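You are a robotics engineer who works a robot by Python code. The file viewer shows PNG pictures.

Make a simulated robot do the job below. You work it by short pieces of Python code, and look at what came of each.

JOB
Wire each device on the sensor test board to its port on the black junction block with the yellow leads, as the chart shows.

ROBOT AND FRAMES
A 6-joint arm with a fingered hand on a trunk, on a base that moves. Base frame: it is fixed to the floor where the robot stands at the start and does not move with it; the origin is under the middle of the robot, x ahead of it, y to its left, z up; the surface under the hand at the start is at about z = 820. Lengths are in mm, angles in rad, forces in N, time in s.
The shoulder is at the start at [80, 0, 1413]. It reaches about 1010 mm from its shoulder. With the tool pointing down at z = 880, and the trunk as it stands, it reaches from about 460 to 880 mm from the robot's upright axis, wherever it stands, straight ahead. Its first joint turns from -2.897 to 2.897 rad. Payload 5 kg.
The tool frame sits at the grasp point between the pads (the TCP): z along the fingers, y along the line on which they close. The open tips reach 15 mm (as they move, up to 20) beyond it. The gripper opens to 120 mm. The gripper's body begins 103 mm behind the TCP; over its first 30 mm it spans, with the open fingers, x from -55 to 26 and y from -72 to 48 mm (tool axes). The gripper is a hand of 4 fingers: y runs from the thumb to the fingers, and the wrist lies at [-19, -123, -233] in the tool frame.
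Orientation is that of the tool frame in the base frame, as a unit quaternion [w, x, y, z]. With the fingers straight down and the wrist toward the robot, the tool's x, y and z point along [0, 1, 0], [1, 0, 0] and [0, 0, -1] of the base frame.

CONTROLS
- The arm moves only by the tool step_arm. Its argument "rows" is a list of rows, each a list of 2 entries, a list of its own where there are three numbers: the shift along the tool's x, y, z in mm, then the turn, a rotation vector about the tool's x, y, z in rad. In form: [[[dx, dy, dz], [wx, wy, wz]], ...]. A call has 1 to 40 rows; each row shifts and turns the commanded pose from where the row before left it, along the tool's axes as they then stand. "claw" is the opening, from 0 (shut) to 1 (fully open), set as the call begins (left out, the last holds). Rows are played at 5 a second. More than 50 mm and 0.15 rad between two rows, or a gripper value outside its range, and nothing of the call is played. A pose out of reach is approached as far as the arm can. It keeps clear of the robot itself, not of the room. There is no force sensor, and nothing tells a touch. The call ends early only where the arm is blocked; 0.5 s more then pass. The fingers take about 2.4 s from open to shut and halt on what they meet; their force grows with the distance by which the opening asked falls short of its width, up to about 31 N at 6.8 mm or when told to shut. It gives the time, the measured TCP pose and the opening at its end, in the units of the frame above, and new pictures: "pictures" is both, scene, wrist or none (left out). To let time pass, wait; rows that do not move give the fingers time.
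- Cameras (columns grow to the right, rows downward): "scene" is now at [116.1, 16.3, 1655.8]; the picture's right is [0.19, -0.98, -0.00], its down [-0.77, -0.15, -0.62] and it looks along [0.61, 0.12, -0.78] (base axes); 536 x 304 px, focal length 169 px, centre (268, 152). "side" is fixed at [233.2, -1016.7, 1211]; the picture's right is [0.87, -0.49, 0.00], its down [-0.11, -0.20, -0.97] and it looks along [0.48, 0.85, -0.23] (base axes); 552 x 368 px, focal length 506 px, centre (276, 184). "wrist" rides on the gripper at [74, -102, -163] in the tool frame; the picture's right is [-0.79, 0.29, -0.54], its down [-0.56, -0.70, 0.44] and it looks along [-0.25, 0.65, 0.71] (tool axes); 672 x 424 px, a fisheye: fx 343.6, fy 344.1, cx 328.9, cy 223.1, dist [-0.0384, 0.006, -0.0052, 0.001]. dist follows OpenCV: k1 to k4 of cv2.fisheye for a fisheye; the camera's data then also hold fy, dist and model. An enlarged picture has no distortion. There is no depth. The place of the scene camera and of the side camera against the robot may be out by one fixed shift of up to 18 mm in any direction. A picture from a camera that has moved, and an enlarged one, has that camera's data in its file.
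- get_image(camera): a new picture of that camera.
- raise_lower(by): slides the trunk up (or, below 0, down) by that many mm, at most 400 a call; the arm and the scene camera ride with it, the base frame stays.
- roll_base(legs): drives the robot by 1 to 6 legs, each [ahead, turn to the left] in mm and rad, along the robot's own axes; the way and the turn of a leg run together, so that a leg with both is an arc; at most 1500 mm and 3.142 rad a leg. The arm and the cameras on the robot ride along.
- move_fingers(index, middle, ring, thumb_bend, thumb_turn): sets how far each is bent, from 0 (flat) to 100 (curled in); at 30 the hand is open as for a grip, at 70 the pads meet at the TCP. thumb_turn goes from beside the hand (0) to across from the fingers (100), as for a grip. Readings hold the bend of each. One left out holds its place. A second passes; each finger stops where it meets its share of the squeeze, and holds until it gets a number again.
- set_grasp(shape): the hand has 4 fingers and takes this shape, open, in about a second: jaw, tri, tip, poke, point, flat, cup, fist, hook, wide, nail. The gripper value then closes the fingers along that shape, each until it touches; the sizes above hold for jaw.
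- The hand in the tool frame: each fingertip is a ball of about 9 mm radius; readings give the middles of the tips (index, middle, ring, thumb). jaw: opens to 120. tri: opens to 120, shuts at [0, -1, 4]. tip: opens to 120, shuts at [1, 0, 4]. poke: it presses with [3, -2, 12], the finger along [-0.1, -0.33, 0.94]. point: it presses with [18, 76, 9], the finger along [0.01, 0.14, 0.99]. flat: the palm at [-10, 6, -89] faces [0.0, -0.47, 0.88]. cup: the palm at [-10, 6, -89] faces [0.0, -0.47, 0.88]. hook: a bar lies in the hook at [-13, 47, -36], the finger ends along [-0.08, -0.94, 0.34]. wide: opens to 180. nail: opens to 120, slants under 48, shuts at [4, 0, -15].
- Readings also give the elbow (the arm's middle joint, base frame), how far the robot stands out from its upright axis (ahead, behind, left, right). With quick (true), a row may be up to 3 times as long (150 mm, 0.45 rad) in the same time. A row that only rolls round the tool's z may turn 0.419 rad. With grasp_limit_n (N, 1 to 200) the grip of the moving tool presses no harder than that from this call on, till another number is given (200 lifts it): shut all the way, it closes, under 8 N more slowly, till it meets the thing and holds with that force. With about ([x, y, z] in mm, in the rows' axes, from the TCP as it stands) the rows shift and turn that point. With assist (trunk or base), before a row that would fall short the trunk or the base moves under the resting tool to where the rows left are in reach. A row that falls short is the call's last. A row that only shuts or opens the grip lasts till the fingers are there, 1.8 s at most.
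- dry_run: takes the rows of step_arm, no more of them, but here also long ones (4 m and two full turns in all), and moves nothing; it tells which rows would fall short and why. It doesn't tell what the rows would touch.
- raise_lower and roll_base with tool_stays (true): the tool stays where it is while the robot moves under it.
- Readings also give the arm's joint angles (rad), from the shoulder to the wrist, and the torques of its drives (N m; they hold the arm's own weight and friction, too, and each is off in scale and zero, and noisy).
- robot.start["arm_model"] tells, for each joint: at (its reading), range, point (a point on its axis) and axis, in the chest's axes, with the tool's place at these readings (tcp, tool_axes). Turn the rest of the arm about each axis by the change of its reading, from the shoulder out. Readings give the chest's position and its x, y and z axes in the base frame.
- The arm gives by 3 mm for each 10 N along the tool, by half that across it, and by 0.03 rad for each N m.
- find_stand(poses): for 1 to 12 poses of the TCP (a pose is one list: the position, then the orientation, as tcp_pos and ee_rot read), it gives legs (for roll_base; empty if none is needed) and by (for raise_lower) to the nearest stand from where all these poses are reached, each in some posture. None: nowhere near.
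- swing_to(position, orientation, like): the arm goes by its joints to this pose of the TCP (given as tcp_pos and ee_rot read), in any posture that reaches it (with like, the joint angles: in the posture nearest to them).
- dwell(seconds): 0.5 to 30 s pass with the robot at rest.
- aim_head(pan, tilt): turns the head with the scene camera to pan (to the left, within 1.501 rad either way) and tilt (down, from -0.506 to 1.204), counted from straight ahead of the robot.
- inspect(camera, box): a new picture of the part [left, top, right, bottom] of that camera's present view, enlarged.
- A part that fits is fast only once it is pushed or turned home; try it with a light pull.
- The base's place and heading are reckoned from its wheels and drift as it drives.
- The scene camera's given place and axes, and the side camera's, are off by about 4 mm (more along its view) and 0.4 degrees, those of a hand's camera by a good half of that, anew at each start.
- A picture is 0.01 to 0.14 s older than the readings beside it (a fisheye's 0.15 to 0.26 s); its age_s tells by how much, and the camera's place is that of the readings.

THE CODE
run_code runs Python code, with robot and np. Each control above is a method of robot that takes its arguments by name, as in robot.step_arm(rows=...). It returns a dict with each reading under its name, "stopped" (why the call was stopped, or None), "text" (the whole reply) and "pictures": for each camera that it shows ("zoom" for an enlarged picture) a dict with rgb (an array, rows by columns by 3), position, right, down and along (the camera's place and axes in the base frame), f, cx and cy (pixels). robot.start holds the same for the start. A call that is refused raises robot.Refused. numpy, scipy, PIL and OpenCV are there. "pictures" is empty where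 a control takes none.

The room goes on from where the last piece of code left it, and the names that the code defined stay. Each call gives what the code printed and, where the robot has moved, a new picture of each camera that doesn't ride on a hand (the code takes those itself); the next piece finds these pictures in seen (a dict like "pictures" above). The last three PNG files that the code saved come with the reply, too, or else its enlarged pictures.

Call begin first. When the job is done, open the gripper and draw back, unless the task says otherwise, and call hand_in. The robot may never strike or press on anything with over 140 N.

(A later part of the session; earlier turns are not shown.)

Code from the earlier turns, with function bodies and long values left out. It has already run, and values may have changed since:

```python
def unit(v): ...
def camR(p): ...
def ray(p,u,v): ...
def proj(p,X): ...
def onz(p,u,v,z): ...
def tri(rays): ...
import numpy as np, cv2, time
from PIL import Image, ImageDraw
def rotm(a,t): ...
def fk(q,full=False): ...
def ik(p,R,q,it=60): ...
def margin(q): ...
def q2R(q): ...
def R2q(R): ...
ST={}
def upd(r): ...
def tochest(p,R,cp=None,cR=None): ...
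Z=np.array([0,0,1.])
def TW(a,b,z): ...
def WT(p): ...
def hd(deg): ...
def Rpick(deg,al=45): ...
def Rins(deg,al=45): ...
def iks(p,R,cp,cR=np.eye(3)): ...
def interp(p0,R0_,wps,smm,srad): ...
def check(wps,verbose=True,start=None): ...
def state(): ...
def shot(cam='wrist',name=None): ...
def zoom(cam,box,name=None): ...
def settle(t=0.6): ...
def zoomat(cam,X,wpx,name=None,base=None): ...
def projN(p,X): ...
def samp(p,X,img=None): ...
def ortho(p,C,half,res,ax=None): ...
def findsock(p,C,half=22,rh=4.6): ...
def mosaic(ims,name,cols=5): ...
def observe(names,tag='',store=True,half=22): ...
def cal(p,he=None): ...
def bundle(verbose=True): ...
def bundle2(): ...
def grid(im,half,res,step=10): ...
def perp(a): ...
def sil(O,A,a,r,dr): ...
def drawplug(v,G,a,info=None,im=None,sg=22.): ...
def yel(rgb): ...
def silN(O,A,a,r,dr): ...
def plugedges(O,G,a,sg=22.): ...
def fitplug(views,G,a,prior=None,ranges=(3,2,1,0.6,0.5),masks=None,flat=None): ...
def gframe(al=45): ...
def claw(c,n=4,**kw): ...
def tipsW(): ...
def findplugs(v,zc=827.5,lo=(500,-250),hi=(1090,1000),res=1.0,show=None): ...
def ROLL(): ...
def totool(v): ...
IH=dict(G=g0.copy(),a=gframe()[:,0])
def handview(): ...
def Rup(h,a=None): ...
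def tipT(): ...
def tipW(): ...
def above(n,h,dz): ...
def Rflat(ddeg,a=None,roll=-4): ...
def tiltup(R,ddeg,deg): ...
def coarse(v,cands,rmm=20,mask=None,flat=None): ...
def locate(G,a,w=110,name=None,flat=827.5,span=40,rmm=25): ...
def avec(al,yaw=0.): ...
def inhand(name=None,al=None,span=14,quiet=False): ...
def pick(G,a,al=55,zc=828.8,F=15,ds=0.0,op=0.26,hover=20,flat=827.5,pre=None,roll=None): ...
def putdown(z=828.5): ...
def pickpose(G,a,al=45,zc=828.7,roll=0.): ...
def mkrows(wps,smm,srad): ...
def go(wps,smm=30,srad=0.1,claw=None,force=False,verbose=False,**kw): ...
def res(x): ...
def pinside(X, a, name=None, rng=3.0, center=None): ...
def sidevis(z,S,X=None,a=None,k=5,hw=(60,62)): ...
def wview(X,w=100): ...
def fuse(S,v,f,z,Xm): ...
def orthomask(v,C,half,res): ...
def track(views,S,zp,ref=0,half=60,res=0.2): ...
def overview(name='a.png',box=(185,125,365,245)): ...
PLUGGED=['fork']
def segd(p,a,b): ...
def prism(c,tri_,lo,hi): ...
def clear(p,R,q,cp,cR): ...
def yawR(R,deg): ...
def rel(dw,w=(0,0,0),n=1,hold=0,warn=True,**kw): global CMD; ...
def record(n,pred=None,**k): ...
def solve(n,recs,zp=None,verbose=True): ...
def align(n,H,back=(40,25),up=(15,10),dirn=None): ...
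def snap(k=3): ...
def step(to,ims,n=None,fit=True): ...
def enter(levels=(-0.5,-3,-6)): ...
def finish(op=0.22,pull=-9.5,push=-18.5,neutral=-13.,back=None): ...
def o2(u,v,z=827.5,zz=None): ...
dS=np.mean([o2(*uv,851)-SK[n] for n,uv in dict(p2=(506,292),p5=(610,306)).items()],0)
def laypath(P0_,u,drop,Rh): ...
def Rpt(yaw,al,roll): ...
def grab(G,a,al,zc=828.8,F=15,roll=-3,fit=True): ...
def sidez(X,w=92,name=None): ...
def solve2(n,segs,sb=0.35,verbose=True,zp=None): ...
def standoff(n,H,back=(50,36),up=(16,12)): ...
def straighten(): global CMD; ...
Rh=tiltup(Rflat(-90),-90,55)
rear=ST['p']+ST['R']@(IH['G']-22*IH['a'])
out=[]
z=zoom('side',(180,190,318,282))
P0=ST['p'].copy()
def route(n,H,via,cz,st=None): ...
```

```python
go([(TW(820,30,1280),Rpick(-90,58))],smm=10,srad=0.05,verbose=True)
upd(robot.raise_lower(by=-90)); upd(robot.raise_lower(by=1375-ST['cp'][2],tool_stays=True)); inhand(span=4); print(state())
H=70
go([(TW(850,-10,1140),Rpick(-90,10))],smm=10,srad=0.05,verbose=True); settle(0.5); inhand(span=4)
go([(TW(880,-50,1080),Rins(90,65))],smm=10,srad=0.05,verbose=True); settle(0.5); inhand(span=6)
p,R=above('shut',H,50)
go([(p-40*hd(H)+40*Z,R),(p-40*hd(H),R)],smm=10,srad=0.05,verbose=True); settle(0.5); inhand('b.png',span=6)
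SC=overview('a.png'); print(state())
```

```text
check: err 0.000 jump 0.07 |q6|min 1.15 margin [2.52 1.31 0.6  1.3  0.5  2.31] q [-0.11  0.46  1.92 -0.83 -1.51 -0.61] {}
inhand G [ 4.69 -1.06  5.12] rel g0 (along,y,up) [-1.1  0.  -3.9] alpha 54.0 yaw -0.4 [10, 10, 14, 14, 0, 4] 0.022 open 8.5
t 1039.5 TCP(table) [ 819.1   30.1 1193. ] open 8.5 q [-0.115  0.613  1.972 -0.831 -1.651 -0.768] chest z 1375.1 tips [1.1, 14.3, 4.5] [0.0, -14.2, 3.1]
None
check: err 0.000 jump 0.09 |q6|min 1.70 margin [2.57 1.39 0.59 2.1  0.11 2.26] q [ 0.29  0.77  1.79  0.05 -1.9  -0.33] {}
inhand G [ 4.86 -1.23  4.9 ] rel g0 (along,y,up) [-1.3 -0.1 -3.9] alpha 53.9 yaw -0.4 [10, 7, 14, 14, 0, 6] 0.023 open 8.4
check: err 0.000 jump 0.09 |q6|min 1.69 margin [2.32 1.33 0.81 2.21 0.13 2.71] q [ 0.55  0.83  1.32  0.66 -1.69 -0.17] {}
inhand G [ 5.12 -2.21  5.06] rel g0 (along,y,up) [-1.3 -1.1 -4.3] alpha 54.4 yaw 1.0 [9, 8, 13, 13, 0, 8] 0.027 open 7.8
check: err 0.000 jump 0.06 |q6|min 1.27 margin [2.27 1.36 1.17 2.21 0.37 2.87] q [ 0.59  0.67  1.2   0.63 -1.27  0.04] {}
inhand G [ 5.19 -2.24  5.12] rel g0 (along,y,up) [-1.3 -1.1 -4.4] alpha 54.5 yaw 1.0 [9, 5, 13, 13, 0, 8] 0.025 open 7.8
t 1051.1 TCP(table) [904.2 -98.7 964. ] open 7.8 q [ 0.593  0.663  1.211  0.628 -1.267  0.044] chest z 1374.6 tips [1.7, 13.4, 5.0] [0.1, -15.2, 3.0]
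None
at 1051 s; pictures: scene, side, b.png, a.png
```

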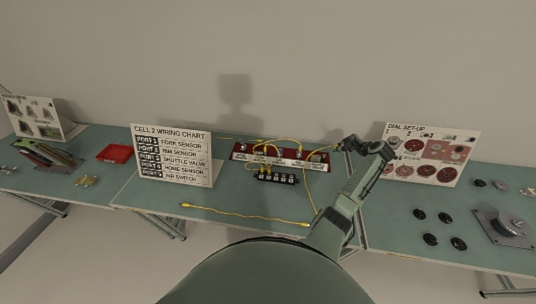

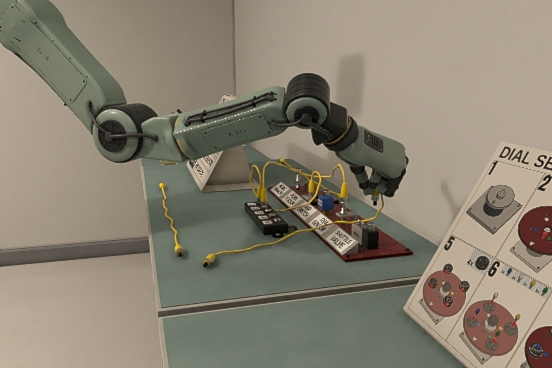

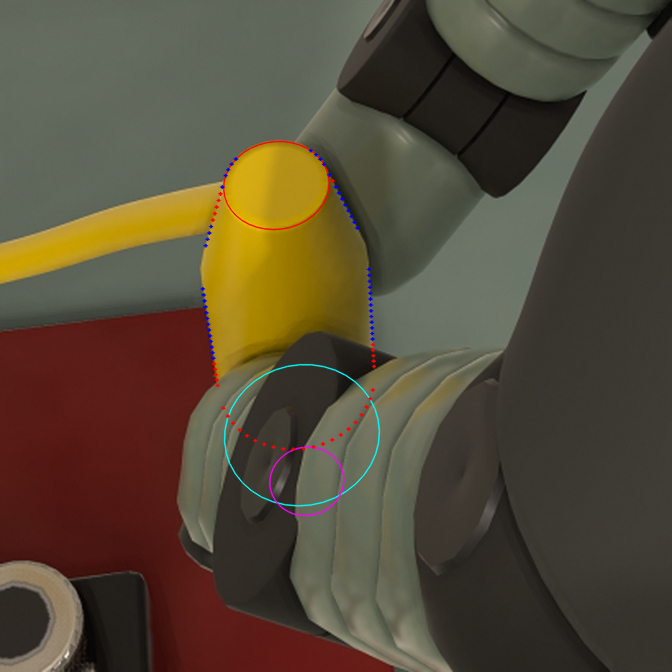

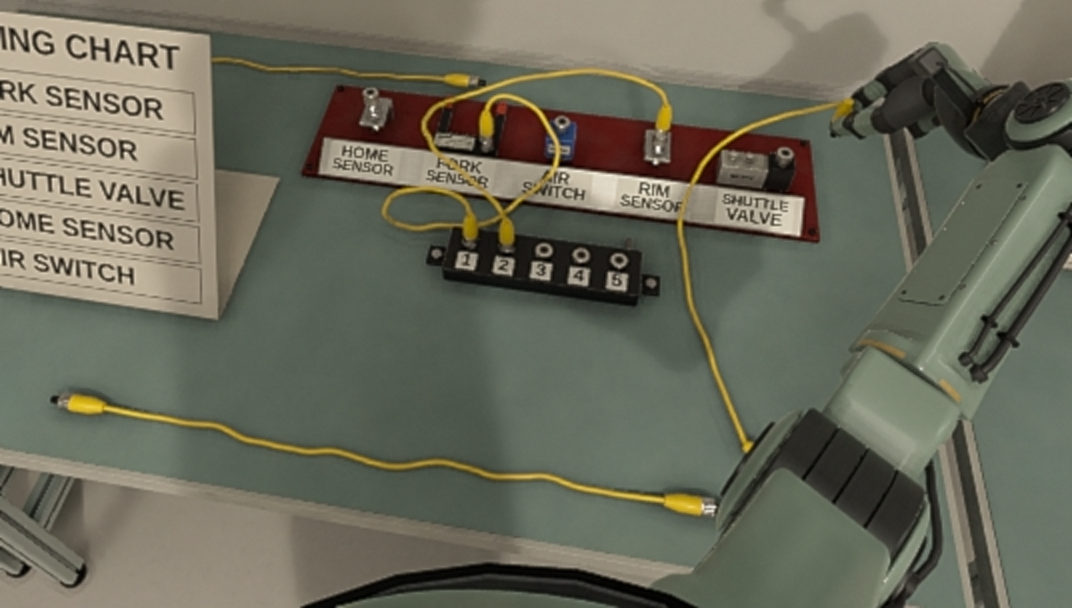

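```python
z=zoom('side',(150,160,400,327)); Image.fromarray(cv2.resize(z['rgb'],None,fx=2,fy=2,interpolation=cv2.INTER_CUBIC)).save('a.png')
s=shot('side'); print(WT(onz(s,205,265,825)),WT(onz(s,214,256,828)))
```

```text
[584.329   2.959 825.   ] [608.673  38.702 828.   ]
at 1051 s; pictures: a.png
```

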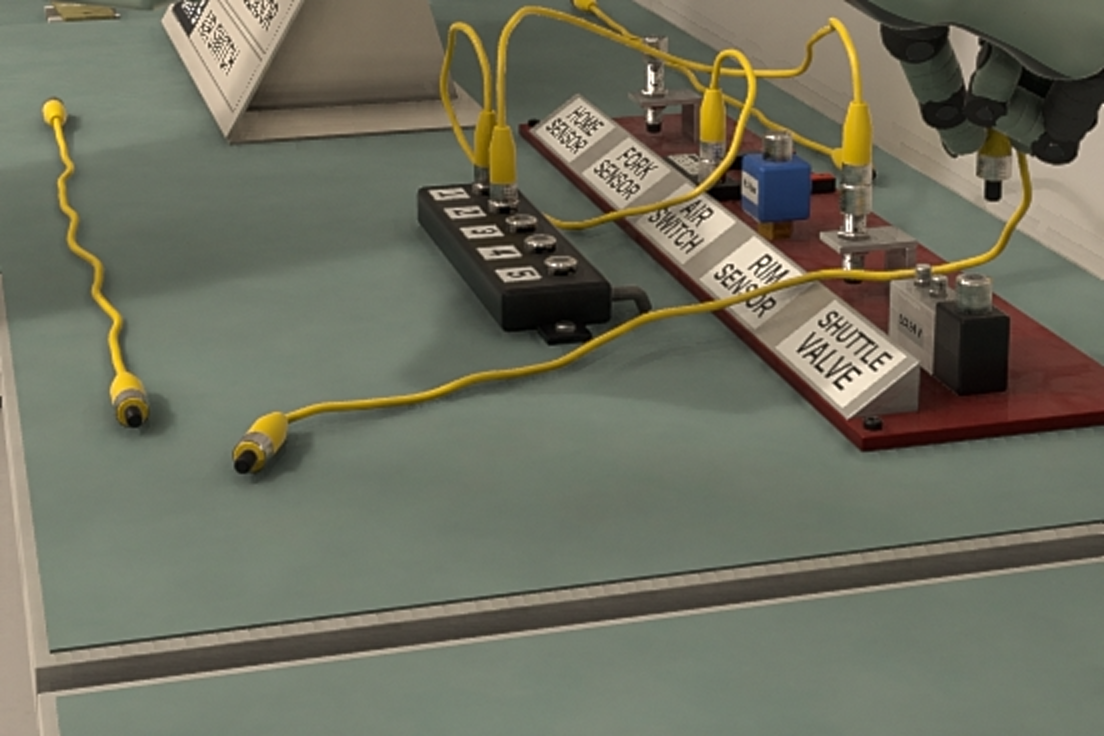

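```python
BIAS=np.array([0.2,0.6,0.4])
align('shut',70)
```

```text
0 tip-S [-11.65 -37.06  14.59] cmd [-10.6 -37.5  14.9] sock True side 0.90 res 0.09 feat 21 al 54.6 [9, 8, 13, 13, 0, 8] dtip [-0.   0.2  0.2] axis [0.003 0.005]
1 tip-S [ -5.91 -23.05  10.01] cmd [ -5.5 -23.4   9.9] sock True side 0.91 res 0.08 feat 21 al 54.4 [9, 7, 12, 13, 0, 8] dtip [ 0.  -0.2 -0.3] axis [-0.     0.001]
2 tip-S [ 0.4  -0.4   3.35] cmd [ 0.4 -0.4  3.3] sock False side 0.91 res 0.10 feat 11 al 54.6 [9, 7, 13, 13, 0, 8] dtip [0. 0. 0.] axis [0.003 0.004]
  bias [0.15 0.87 0.42] depth 1.20 cost/obs 0.76
at 1058 s; pictures: scene, side, a.png
```

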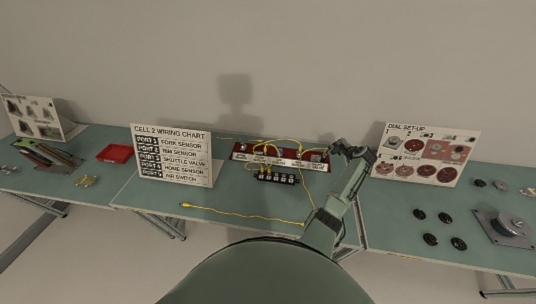

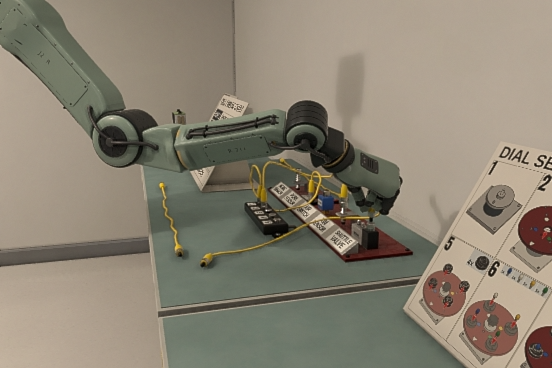

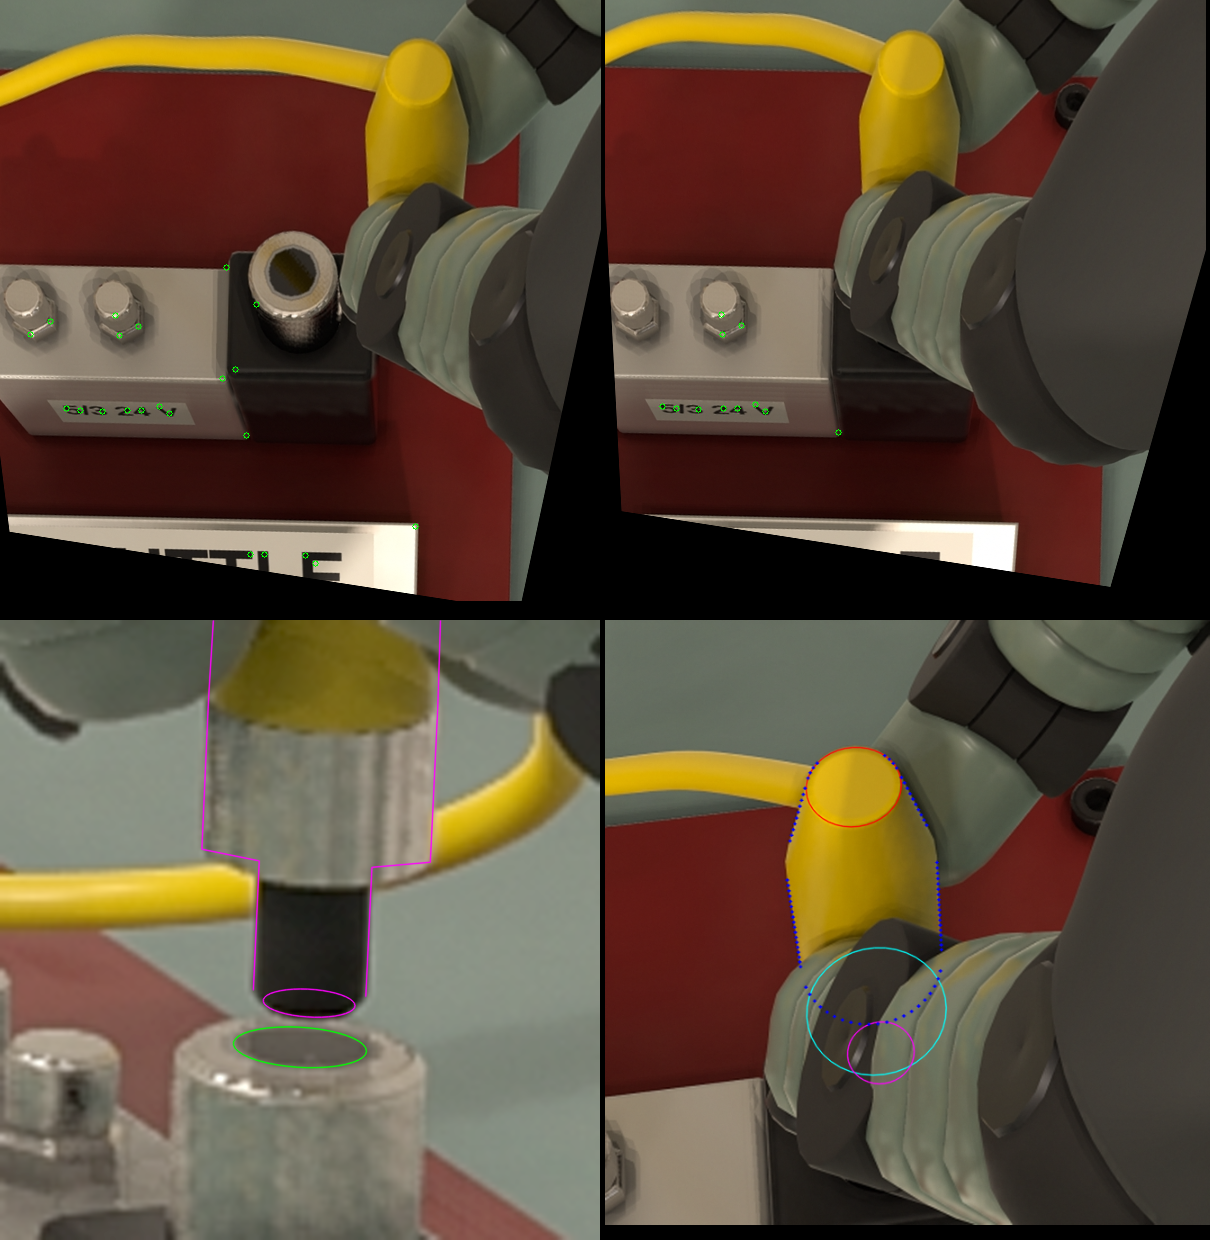

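```python
enter()
```

```text
cmd -0.5 dz read -2.9 tq [-0.6 -0.1 -0.2] ih [-1.8 -1.3 -4.4] al 54.5 yaw 2.4
cmd -3.0 dz read -2.7 tq [-2.1 -0.8 -0.5] ih [-2.2 -1.7 -4.5] al 55.2 yaw 3.8
cmd -6.0 dz read -6.0 tq [-3.6 -1.4 -0.8] ih [-2.2 -1.5 -4.3] al 55.5 yaw 3.9
at 1063 s; pictures: scene, side, a.png
```

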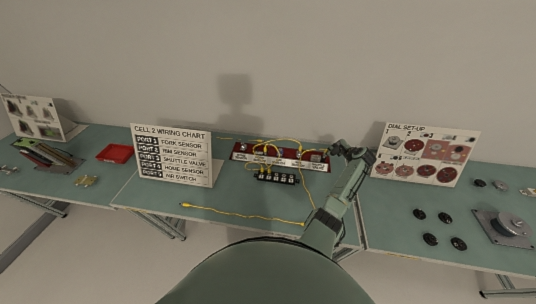

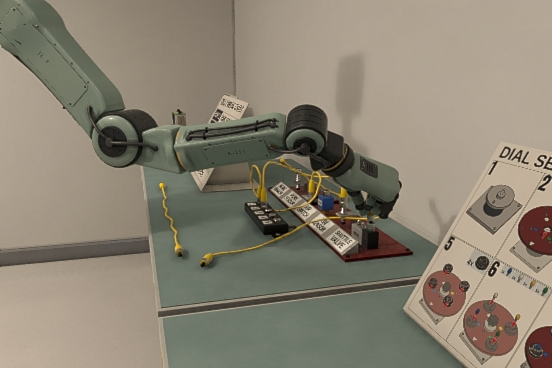

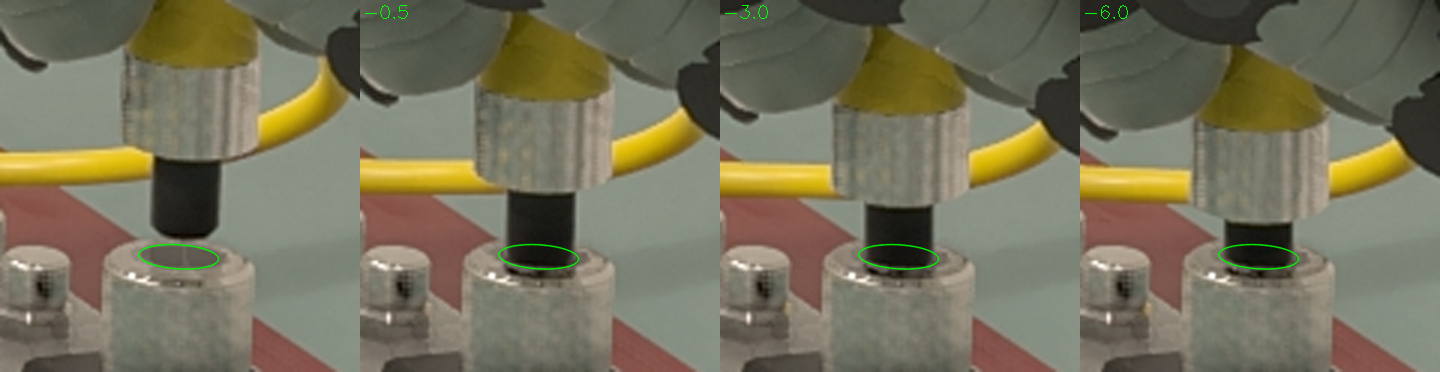

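```python
ims=[]
for l in (-10,-14,-17.5,-20.5): step(l,ims)
mosaic(ims,'a.png',4)
```

```text
cmd -10.0 dz read -8.5 tq [-6.4 -3.1 -1.4] ih [-2.3 -1.4 -4.5] al 56.1 yaw 3.3
cmd -14.0 dz read -8.6 tq [-8.3 -4.5 -1.6] ih [-2.5 -1.3 -4.8] al 56.9 yaw 2.0
cmd -17.5 dz read -12.1 tq [-8.  -4.1 -1.6] ih [-2.7 -1.4 -4.9] al 56.0 yaw 1.6
cmd -20.5 dz read -12.6 tq [-9.7 -5.1 -1.6] ih [-3.1 -1.4 -4.9] al 55.7 yaw 0.9
at 1068 s; pictures: scene, side, a.png
```

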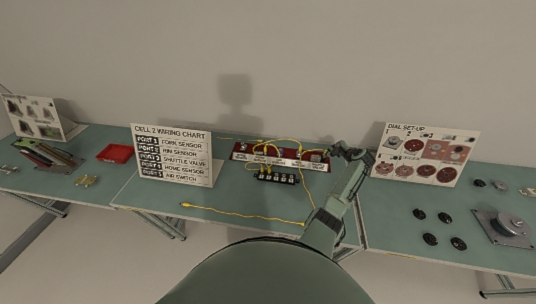

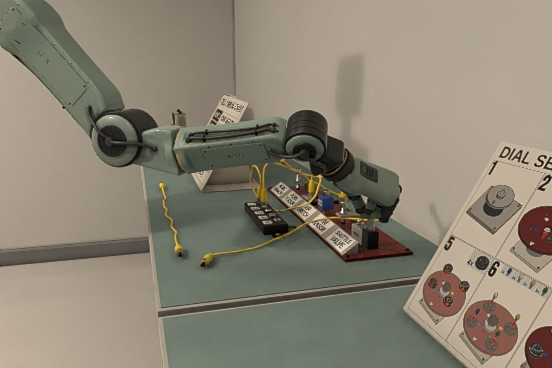

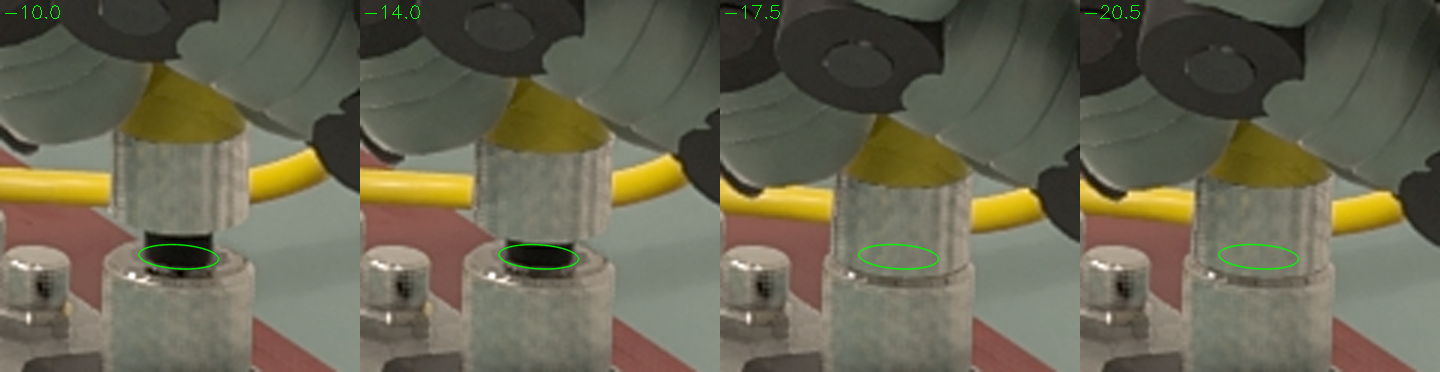

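```python
finish(pull=-10,push=-19.5)
SC=overview('b.png'); print(PLUGGED); print(state())
```

```text
cmd -10.0 dz read -13.1 tq [1.6 0.9 0.1] ih [-2.3 -1.6 -4.7] al 54.4 yaw 4.3
cmd -19.5 dz read -13.4 tq [-8.1 -4.2 -1.3] ih [-2.8 -1.1 -5.2] al 54.9 yaw 1.4
cmd -13.0 dz read -13.0 tq [-2.7 -1.1 -0.6] ih [-2.8 -1.1 -5.2] al 54.9 yaw 1.4
['fork', 'p1', 'rim', 'p2', 'shut']
t 1081.0 TCP(table) [ 894.6 -116.4  973.2] open 27.8 q [ 0.625  0.684  1.204  0.637 -1.302  0.03 ] chest z 1375.4 tips [0.8, 23.0, 4.9] [0.0, -22.8, 3.1]
None
at 1081 s; pictures: scene, side, a.png, b.png
```

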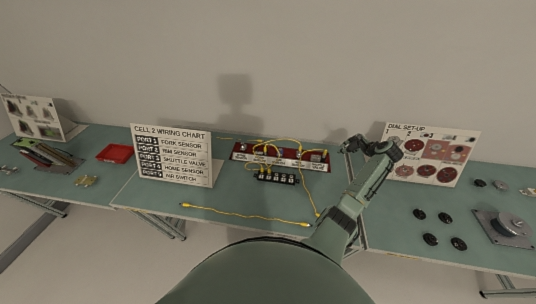

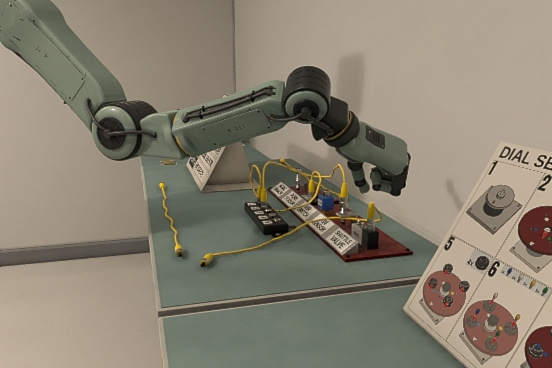

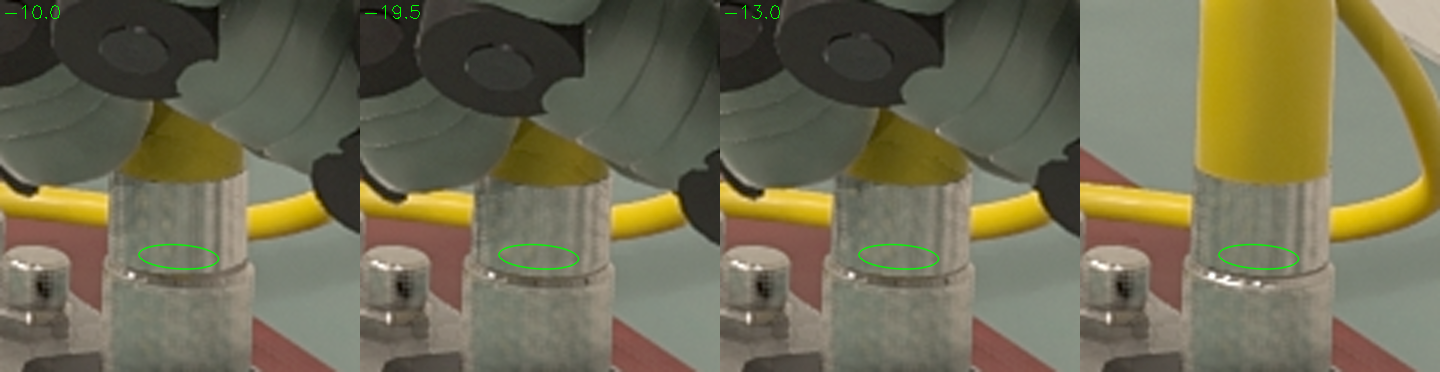

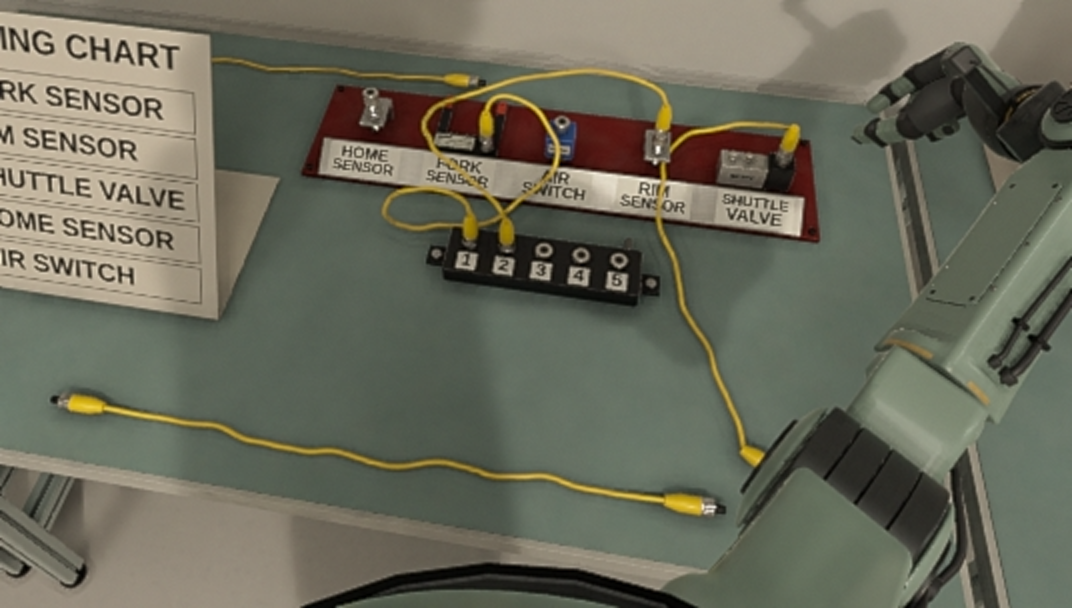

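```python
rear=o2(745,452)-dS; print(WT(rear))
GL=rear+22*hd(-118); aL=hd(-118); print(WT(GL))
rel(80*Z,n=4)
for cz in (1430,1490,1550):
  for al in (55,50):
    p,R=pickpose(GL,aL,al=al,roll=-4)
    cp=ST['cp'].copy(); dz=cz-cp[2]; cp[2]=cz
    print(cz,al,end=' '); c=check([(TW(760,-60,1100),Rpick(-100,10)),(p+130*Z,R),(p,R)],start=(ST['p']+dz*Z,ST['R'],ST['q'],cp))
```

```text
[590.33   -7.052 827.238]
[580.001 -26.476 827.238]
1430 55 check: err 0.000 jump 0.09 |q6|min 1.37 margin [2.25 1.03 0.4  1.77 0.19 2.67] q [-0.08 -0.12  1.68 -1.1  -1.37  0.32] {'table': (-1, 'idx')}
1430 50 check: err 0.000 jump 0.08 |q6|min 1.35 margin [2.25 1.01 0.39 1.84 0.19 2.68] q [-0.04 -0.14  1.74 -1.02 -1.35  0.31] {'table': (-1, 'idx')}
1490 55 check: err 0.000 jump 0.09 |q6|min 1.30 margin [2.25 1.03 0.5  1.73 0.34 2.52] q [-0.08 -0.09  1.47 -1.13 -1.3   0.49] {'table': (-1, 'idx')}
1490 50 check: err 0.000 jump 0.09 |q6|min 1.26 margin [2.25 1.01 0.49 1.8  0.34 2.54] q [-0.04 -0.11  1.54 -1.06 -1.26  0.47] {'table': (-1, 'idx')}
1550 55 check: err 0.000 jump 0.10 |q6|min 1.22 margin [2.25 1.03 0.62 1.67 0.45 2.33] q [-0.08 -0.02  1.21 -1.19 -1.22  0.67] {'table': (-1, 'idx')}
1550 50 check: err 0.000 jump 0.09 |q6|min 1.17 margin [2.25 1.02 0.61 1.74 0.45 2.36] q [-0.04 -0.06  1.3  -1.12 -1.17  0.64] {'table': (-1, 'idx')}
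at 1082 s; pictures: scene, side
```

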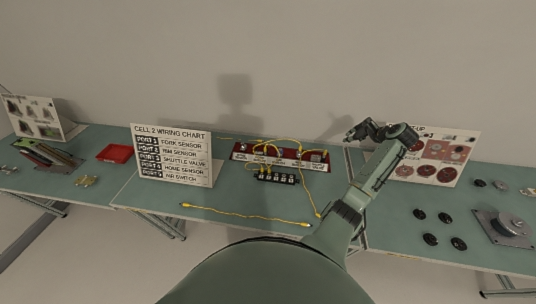

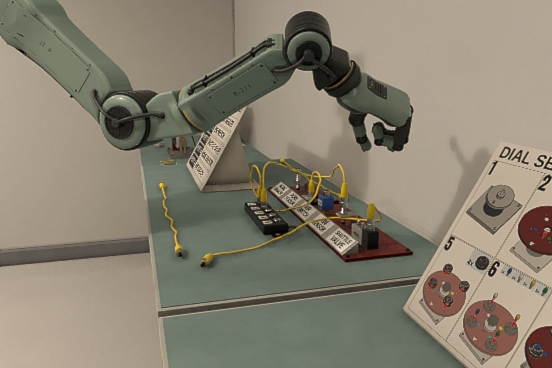

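```python
upd(robot.raise_lower(by=1490-ST['cp'][2]))
p,R=pickpose(GL,aL,al=55,roll=-4)
go([(TW(760,-60,1100),Rpick(-100,10)),(p+130*Z,R),(p+60*Z,R)],claw=0.26,verbose=True); settle(0.8)
G,a,im,inf=locate(GL,aL,name='a.png'); 
p,R=pickpose(G,a,al=55,roll=-4); check([(p+20*Z,R),(p,R)])
Image.fromarray(shot('wrist')['rgb']).save('b.png')
```

```text
check: err 0.000 jump 0.09 |q6|min 1.38 margin [2.25 1.03 0.5  1.77 0.34 2.68] q [-0.08 -0.12  1.68 -1.1  -1.38  0.32] {'table': (59, 'idx')}
plug [583.7 -24.1 827.4] dir -116.1 sc 77 [10, 10, 18, 18, 21, 4] 0.031
check: err 0.000 jump 0.07 |q6|min 1.27 margin [2.77 1.03 0.92 1.73 0.67 2.53] q [-0.09 -0.09  1.47 -1.14 -1.27  0.48] {'table': (-1, 'idx')}
at 1090 s; pictures: scene, side, a.png, b.png
```

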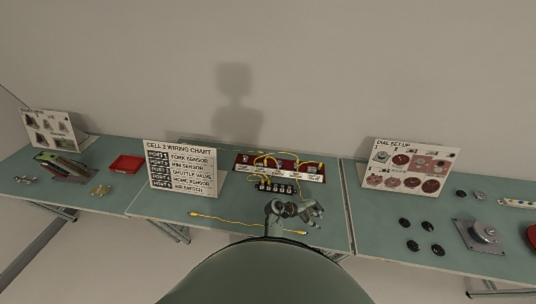

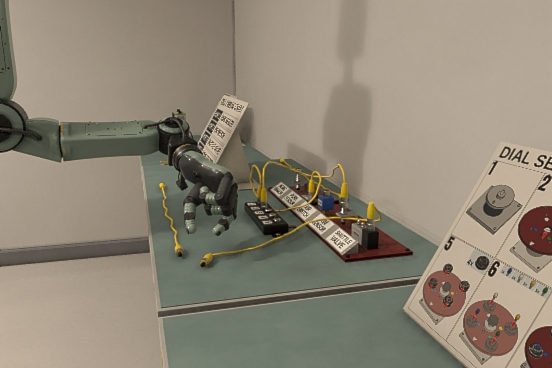

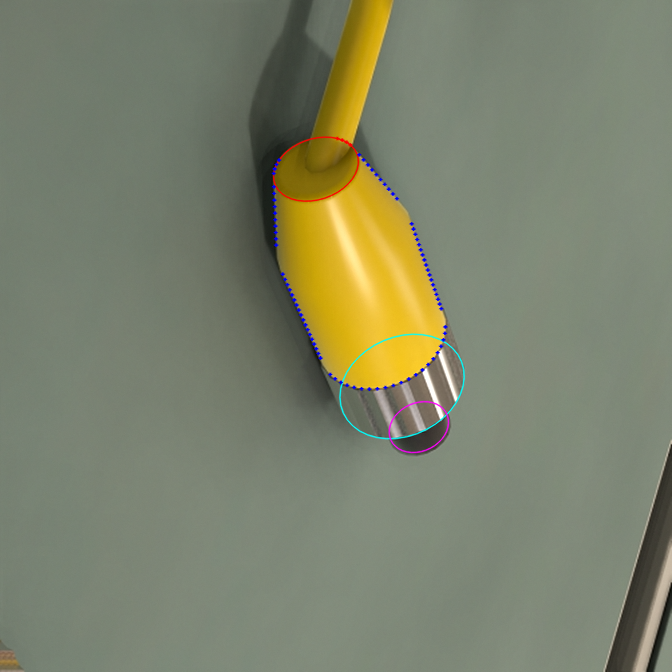

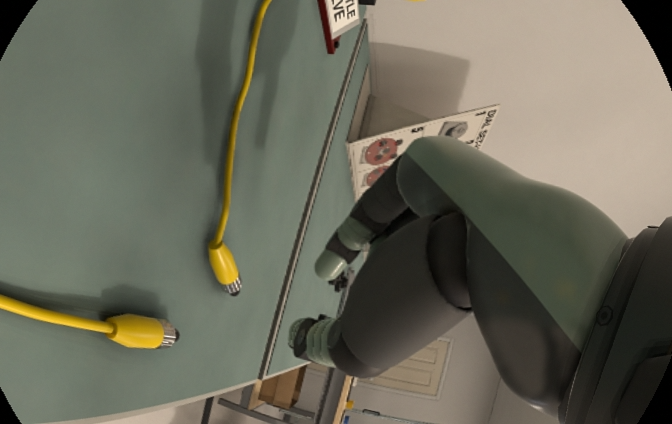

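```python
ims=pick(G,a,al=55)
mosaic(ims,'a.png',3); print(state())
```

```text
plug [583.3 -22.9 827.8] dir -116.1 sc 80 [10, 9, 18, 18, 21, 6] 0.029
down [[606.5, -34.3, 828.3], [561.6, -12.5, 830.3]] [0.54, 8.79, 1.16, 8.19, -0.63, -0.19, 0.1]
inhand G [ 4.62 -2.41  3.99] rel g0 (along,y,up) [-1.8 -1.4 -3.3] alpha 55.1 yaw 1.9 [10, 10, 13, 13, 0, 8] 0.019 open 4.8
inhand G [ 4.92 -2.21  4.03] rel g0 (along,y,up) [-2.  -1.2 -3.6] alpha 55.3 yaw 1.9 [10, 10, 13, 14, 0, 8] 0.022 open 4.0
t 1101.3 TCP(table) [586.2 -21.1 842.9] open 4.0 q [-0.087 -0.105  1.522 -1.126 -1.283  0.442] chest z 1489.4 tips [2.2, 13.5, 5.7] [0.3, -15.2, 4.0]
None
at 1101 s; pictures: scene, side
```

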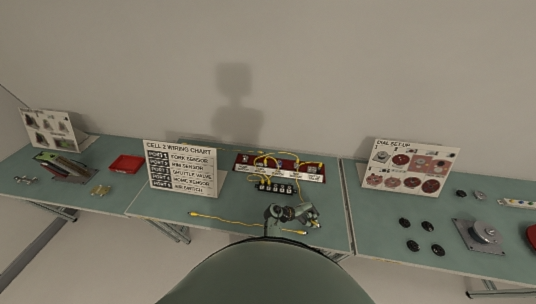

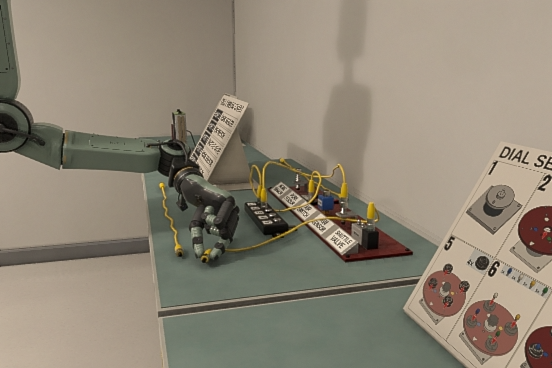

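```python
H=62; R=ST['R'].copy()
p,Rp=above('p3',H,50)
wps=[(TW(620,-20,930),R),(TW(680,0,1040),Rpick(-105,10)),(TW(730,90,1060),Rins(75,65)),(p-40*hd(H)+60*Z,Rp),(p-40*hd(H),Rp)]
p0,_=above('p3',H,0)
check(wps+[(p0,Rp),(p0-20*Z,Rp)])
go(wps[:2],smm=10,srad=0.05); settle(0.5); inhand(span=4)
go(wps[2:3],smm=10,srad=0.05); settle(0.5); inhand(span=4)
SC=overview('a.png'); print(state())
```

```text
check: err 0.000 jump 0.11 |q6|min 0.75 margin [2.46 1.06 0.41 1.75 0.38 2.37] q [ 0.08 -0.02  1.6   0.19 -0.75  0.61] {'table': (27, 'idx'), 'parts': (2, 'block:idx'), 'sock': (3, 'p3:thb')}
inhand G [ 5.13 -1.1   4.55] rel g0 (along,y,up) [-1.7 -0.  -3.9] alpha 55.0 yaw 0.4 [9, 7, 13, 15, 0, 5] 0.022 open 2.5
inhand G [ 5.18 -1.17  4.51] rel g0 (along,y,up) [-1.8 -0.1 -3.9] alpha 54.9 yaw 0.4 [9, 6, 6, 14, 0, 8] 0.027 open 2.5
t 1111.2 TCP(table) [ 729.1   90.5 1060.4] open 2.5 q [ 0.408  0.14   2.063  0.452 -1.56   0.136] chest z 1489.2 tips [2.1, 14.2, 6.0] [0.3, -13.8, 4.1]
None
at 1111 s; pictures: scene, side, a.png
```

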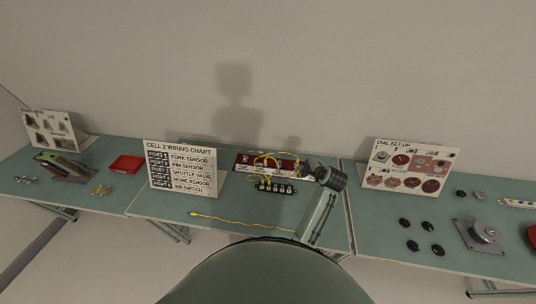

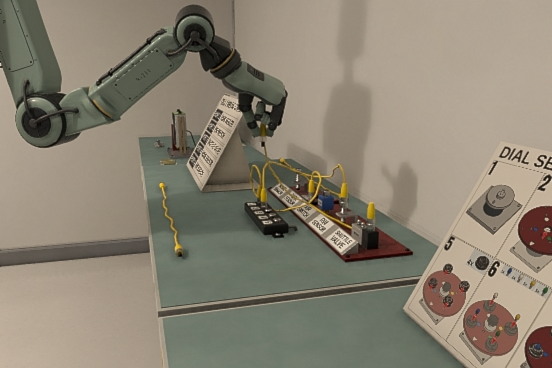

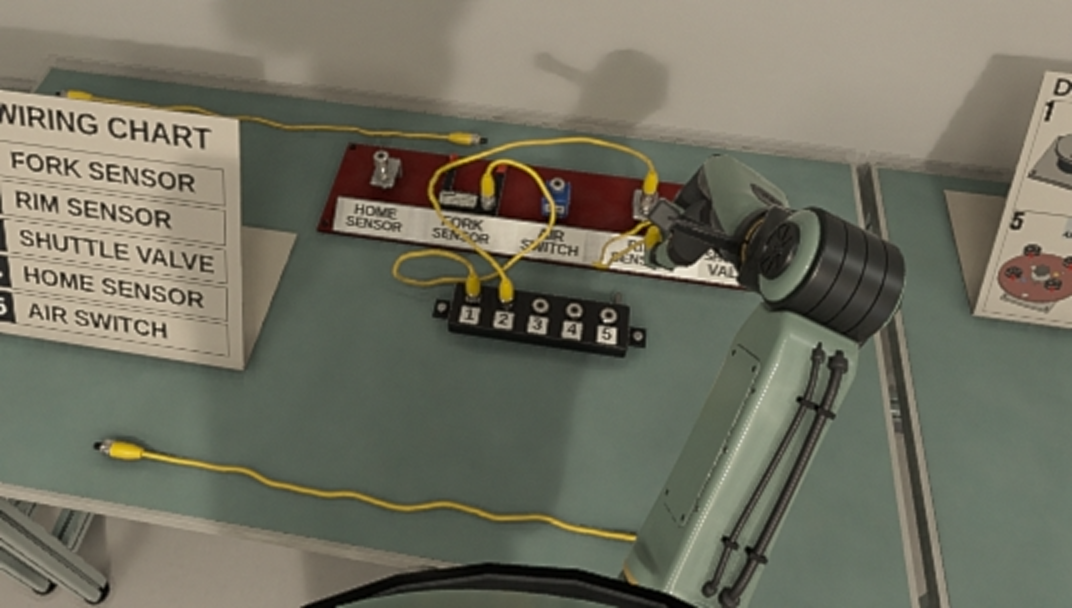

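```python
p,Rp=above('p3',H,50)
go([(p-40*hd(H)+60*Z,Rp),(p-40*hd(H),Rp)],smm=10,srad=0.05); settle(0.8); inhand(span=4)
Image.fromarray(shot('wrist')['rgb']).save('a.png'); sidez(TW(810,150,890),w=160,name='b.png');
```

```text
inhand G [ 5.24 -0.98  4.71] rel g0 (along,y,up) [-1.6  0.1 -4.1] alpha 55.3 yaw 0.5 [9, 7, 13, 14, 0, 8] 0.025 open 2.5
at 1116 s; pictures: scene, side, a.png, b.png
```

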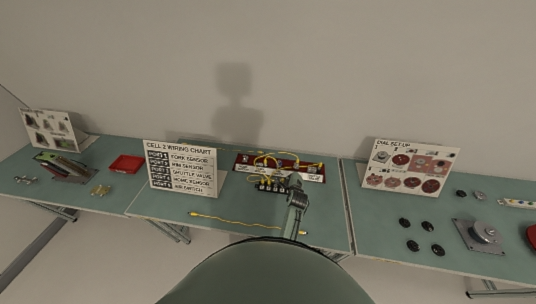

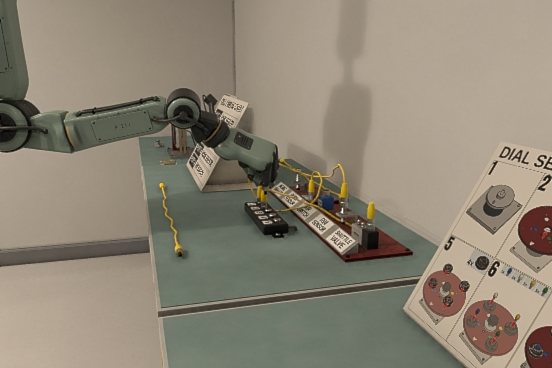

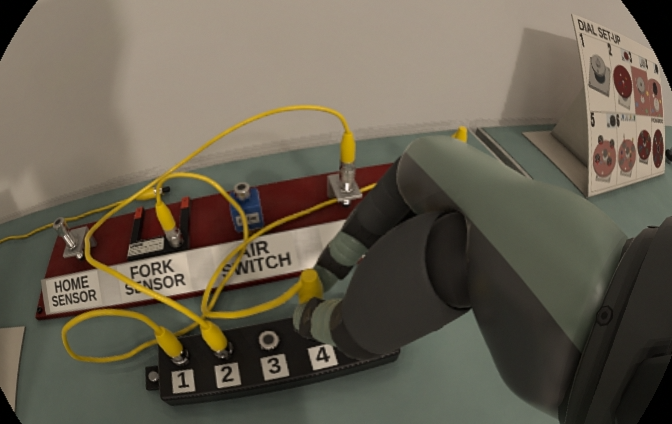

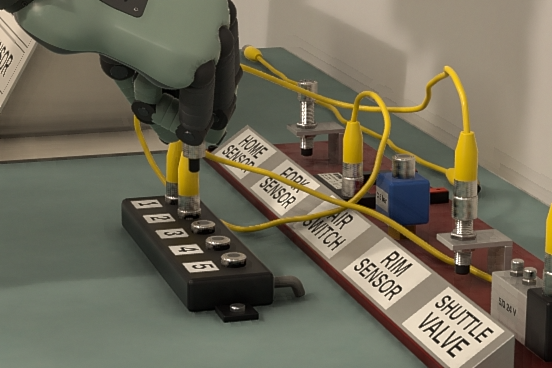

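```python
align('p3',62)
```

```text
0 tip-S [-16.55 -37.62  15.71] cmd [-16.5 -37.1  15.3] sock True side 0.63 res 0.07 feat 24 al 55.1 [9, 3, 13, 15, 0, 8] dtip [ 0.  -0.1 -0.2] axis [-0.006 -0.003]
1 tip-S [ -8.83 -24.03  10.62] cmd [ -9.5 -23.9  10.3] sock True side 0.70 res 0.15 feat 24 al 55.2 [9, 2, 13, 15, 0, 8] dtip [-0.1 -0.2  0. ] axis [-0.008  0.003]
2 tip-S [-0.67  0.13  3.22] cmd [-0.7  0.1  3.2] sock False side 0.75 res 0.05 feat 13 al 55.3 [9, 2, 13, 15, 0, 8] dtip [0.  0.3 0.1] axis [-0.    -0.001]
  bias [0.4  0.99 0.39] depth 0.69 cost/obs 0.33
at 1122 s; pictures: scene, side, a.png
```

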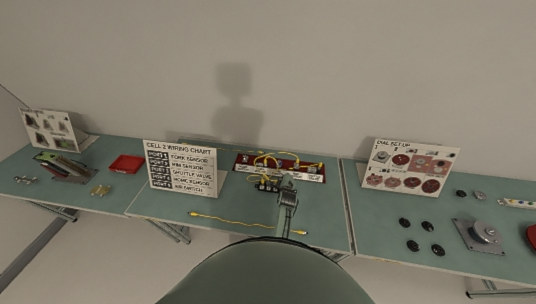

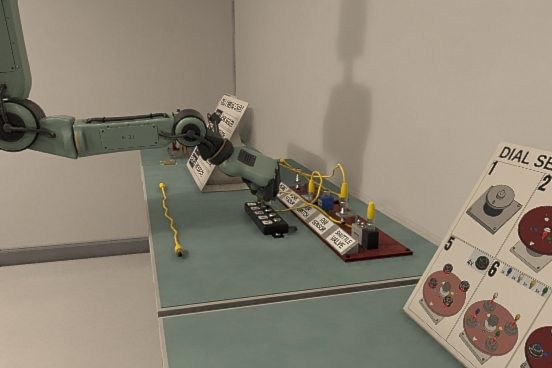

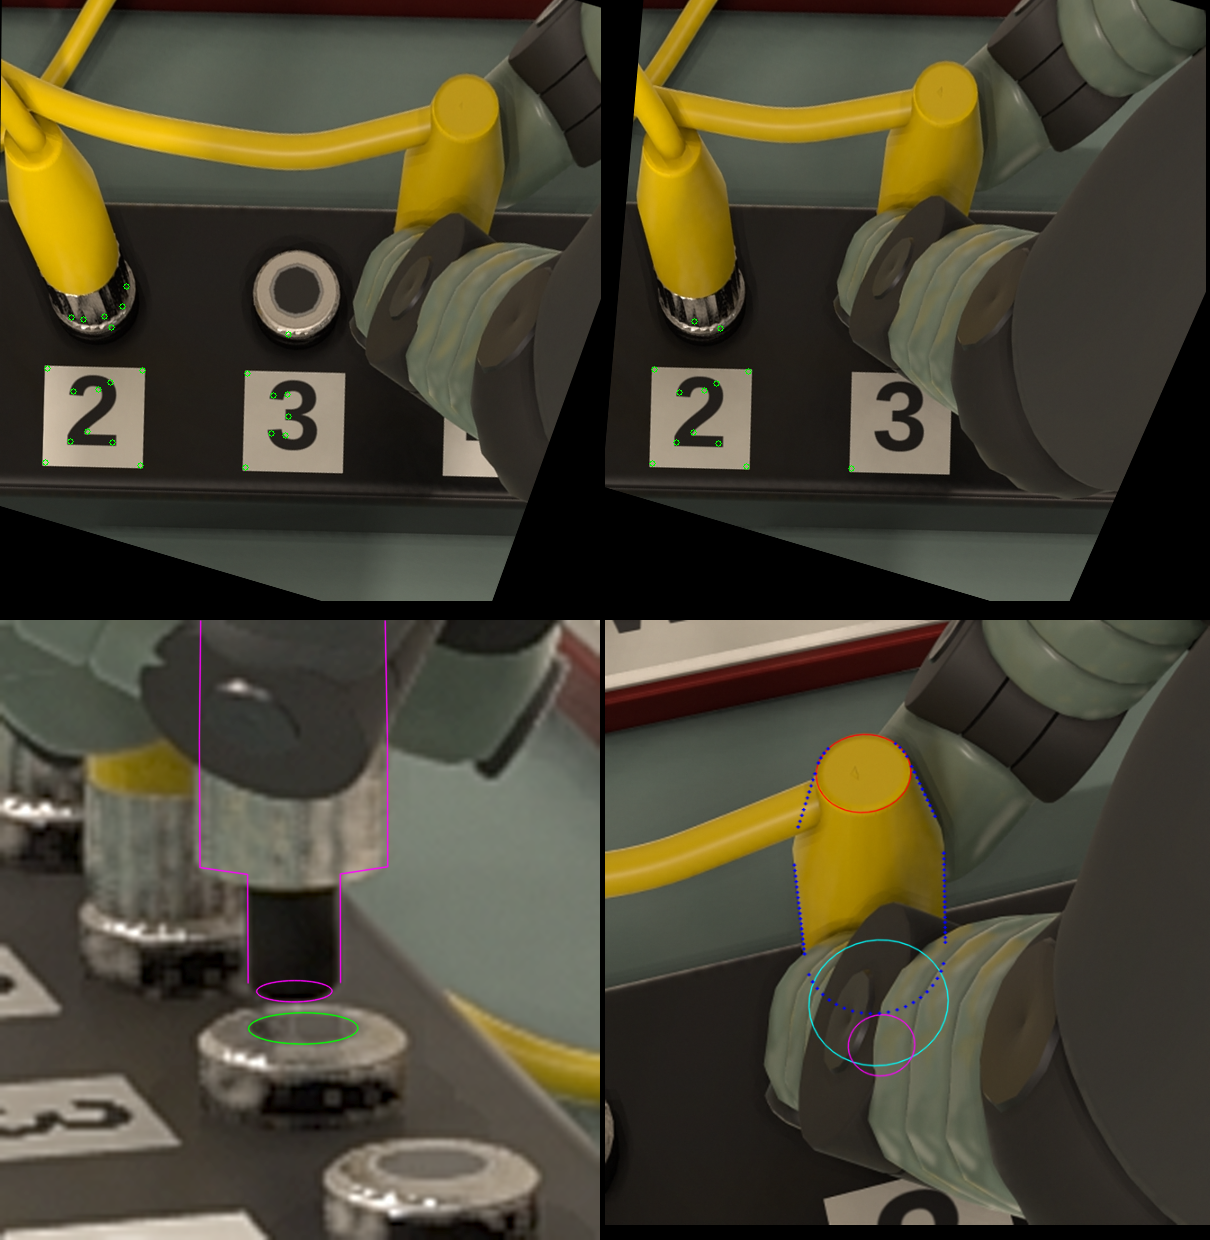

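```python
enter()
```

```text
cmd -0.5 dz read -0.4 tq [ 0.1 -0.1  0.1] ih [-1.6  0.  -4.1] al 55.3 yaw 0.2
cmd -3.0 dz read -2.7 tq [-1.3 -1.  -0.5] ih [-1.8 -0.1 -4.1] al 55.3 yaw 0.1
cmd -6.0 dz read -4.2 tq [-2.4 -2.  -0.8] ih [-3.2  0.1 -4.6] al 55.6 yaw -0.4
at 1127 s; pictures: scene, side, a.png
```

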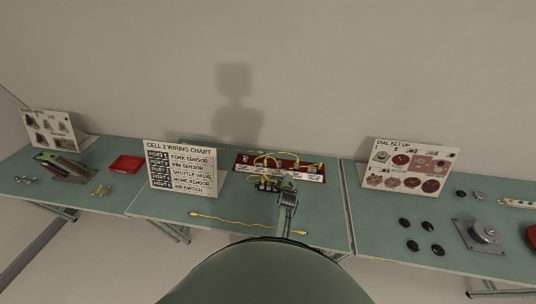

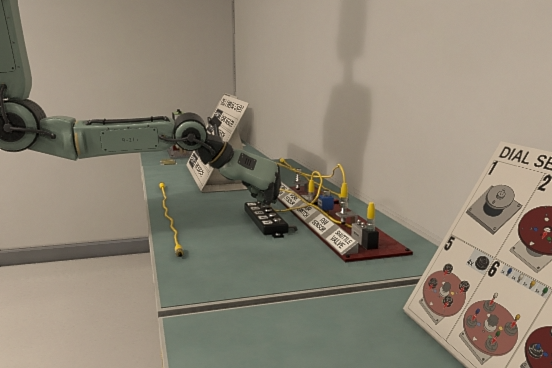

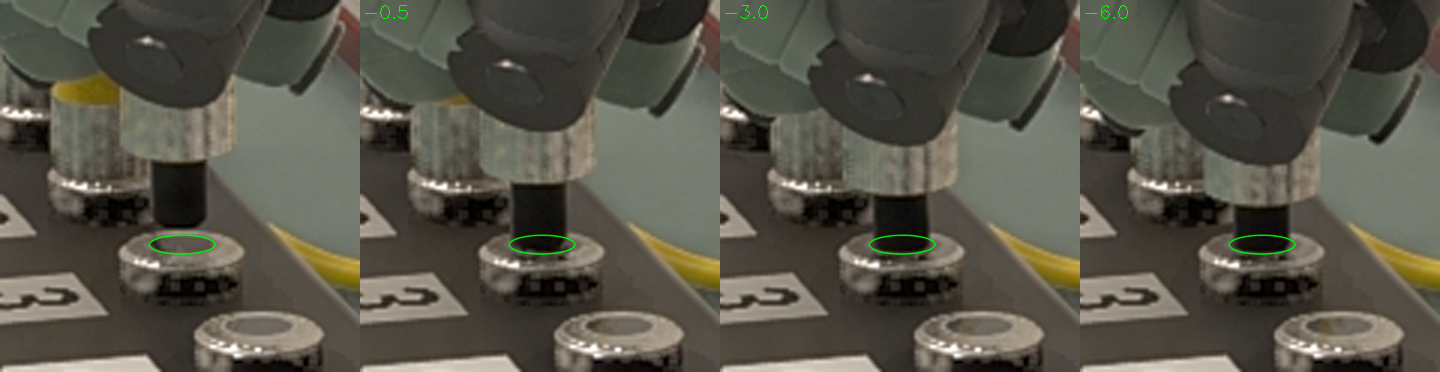

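```python
ims=[]
for l in (-10,-14): step(l,ims); print(ST['opening'])
mosaic(ims,'a.png',4); Image.fromarray(drawplug(IH['v'],IH['G'],IH['a'])).save('b.png')
```

```text
cmd -10.0 dz read -6.2 tq [-3.2 -2.8 -1.2] ih [-3.5  0.1 -4.6] al 55.4 yaw -1.8
3.6
cmd -14.0 dz read -8.6 tq [-6.9 -4.5 -2.5] ih [-3.9  0.6 -5. ] al 55.2 yaw -2.9
3.7
at 1130 s; pictures: scene, side, a.png, b.png
```

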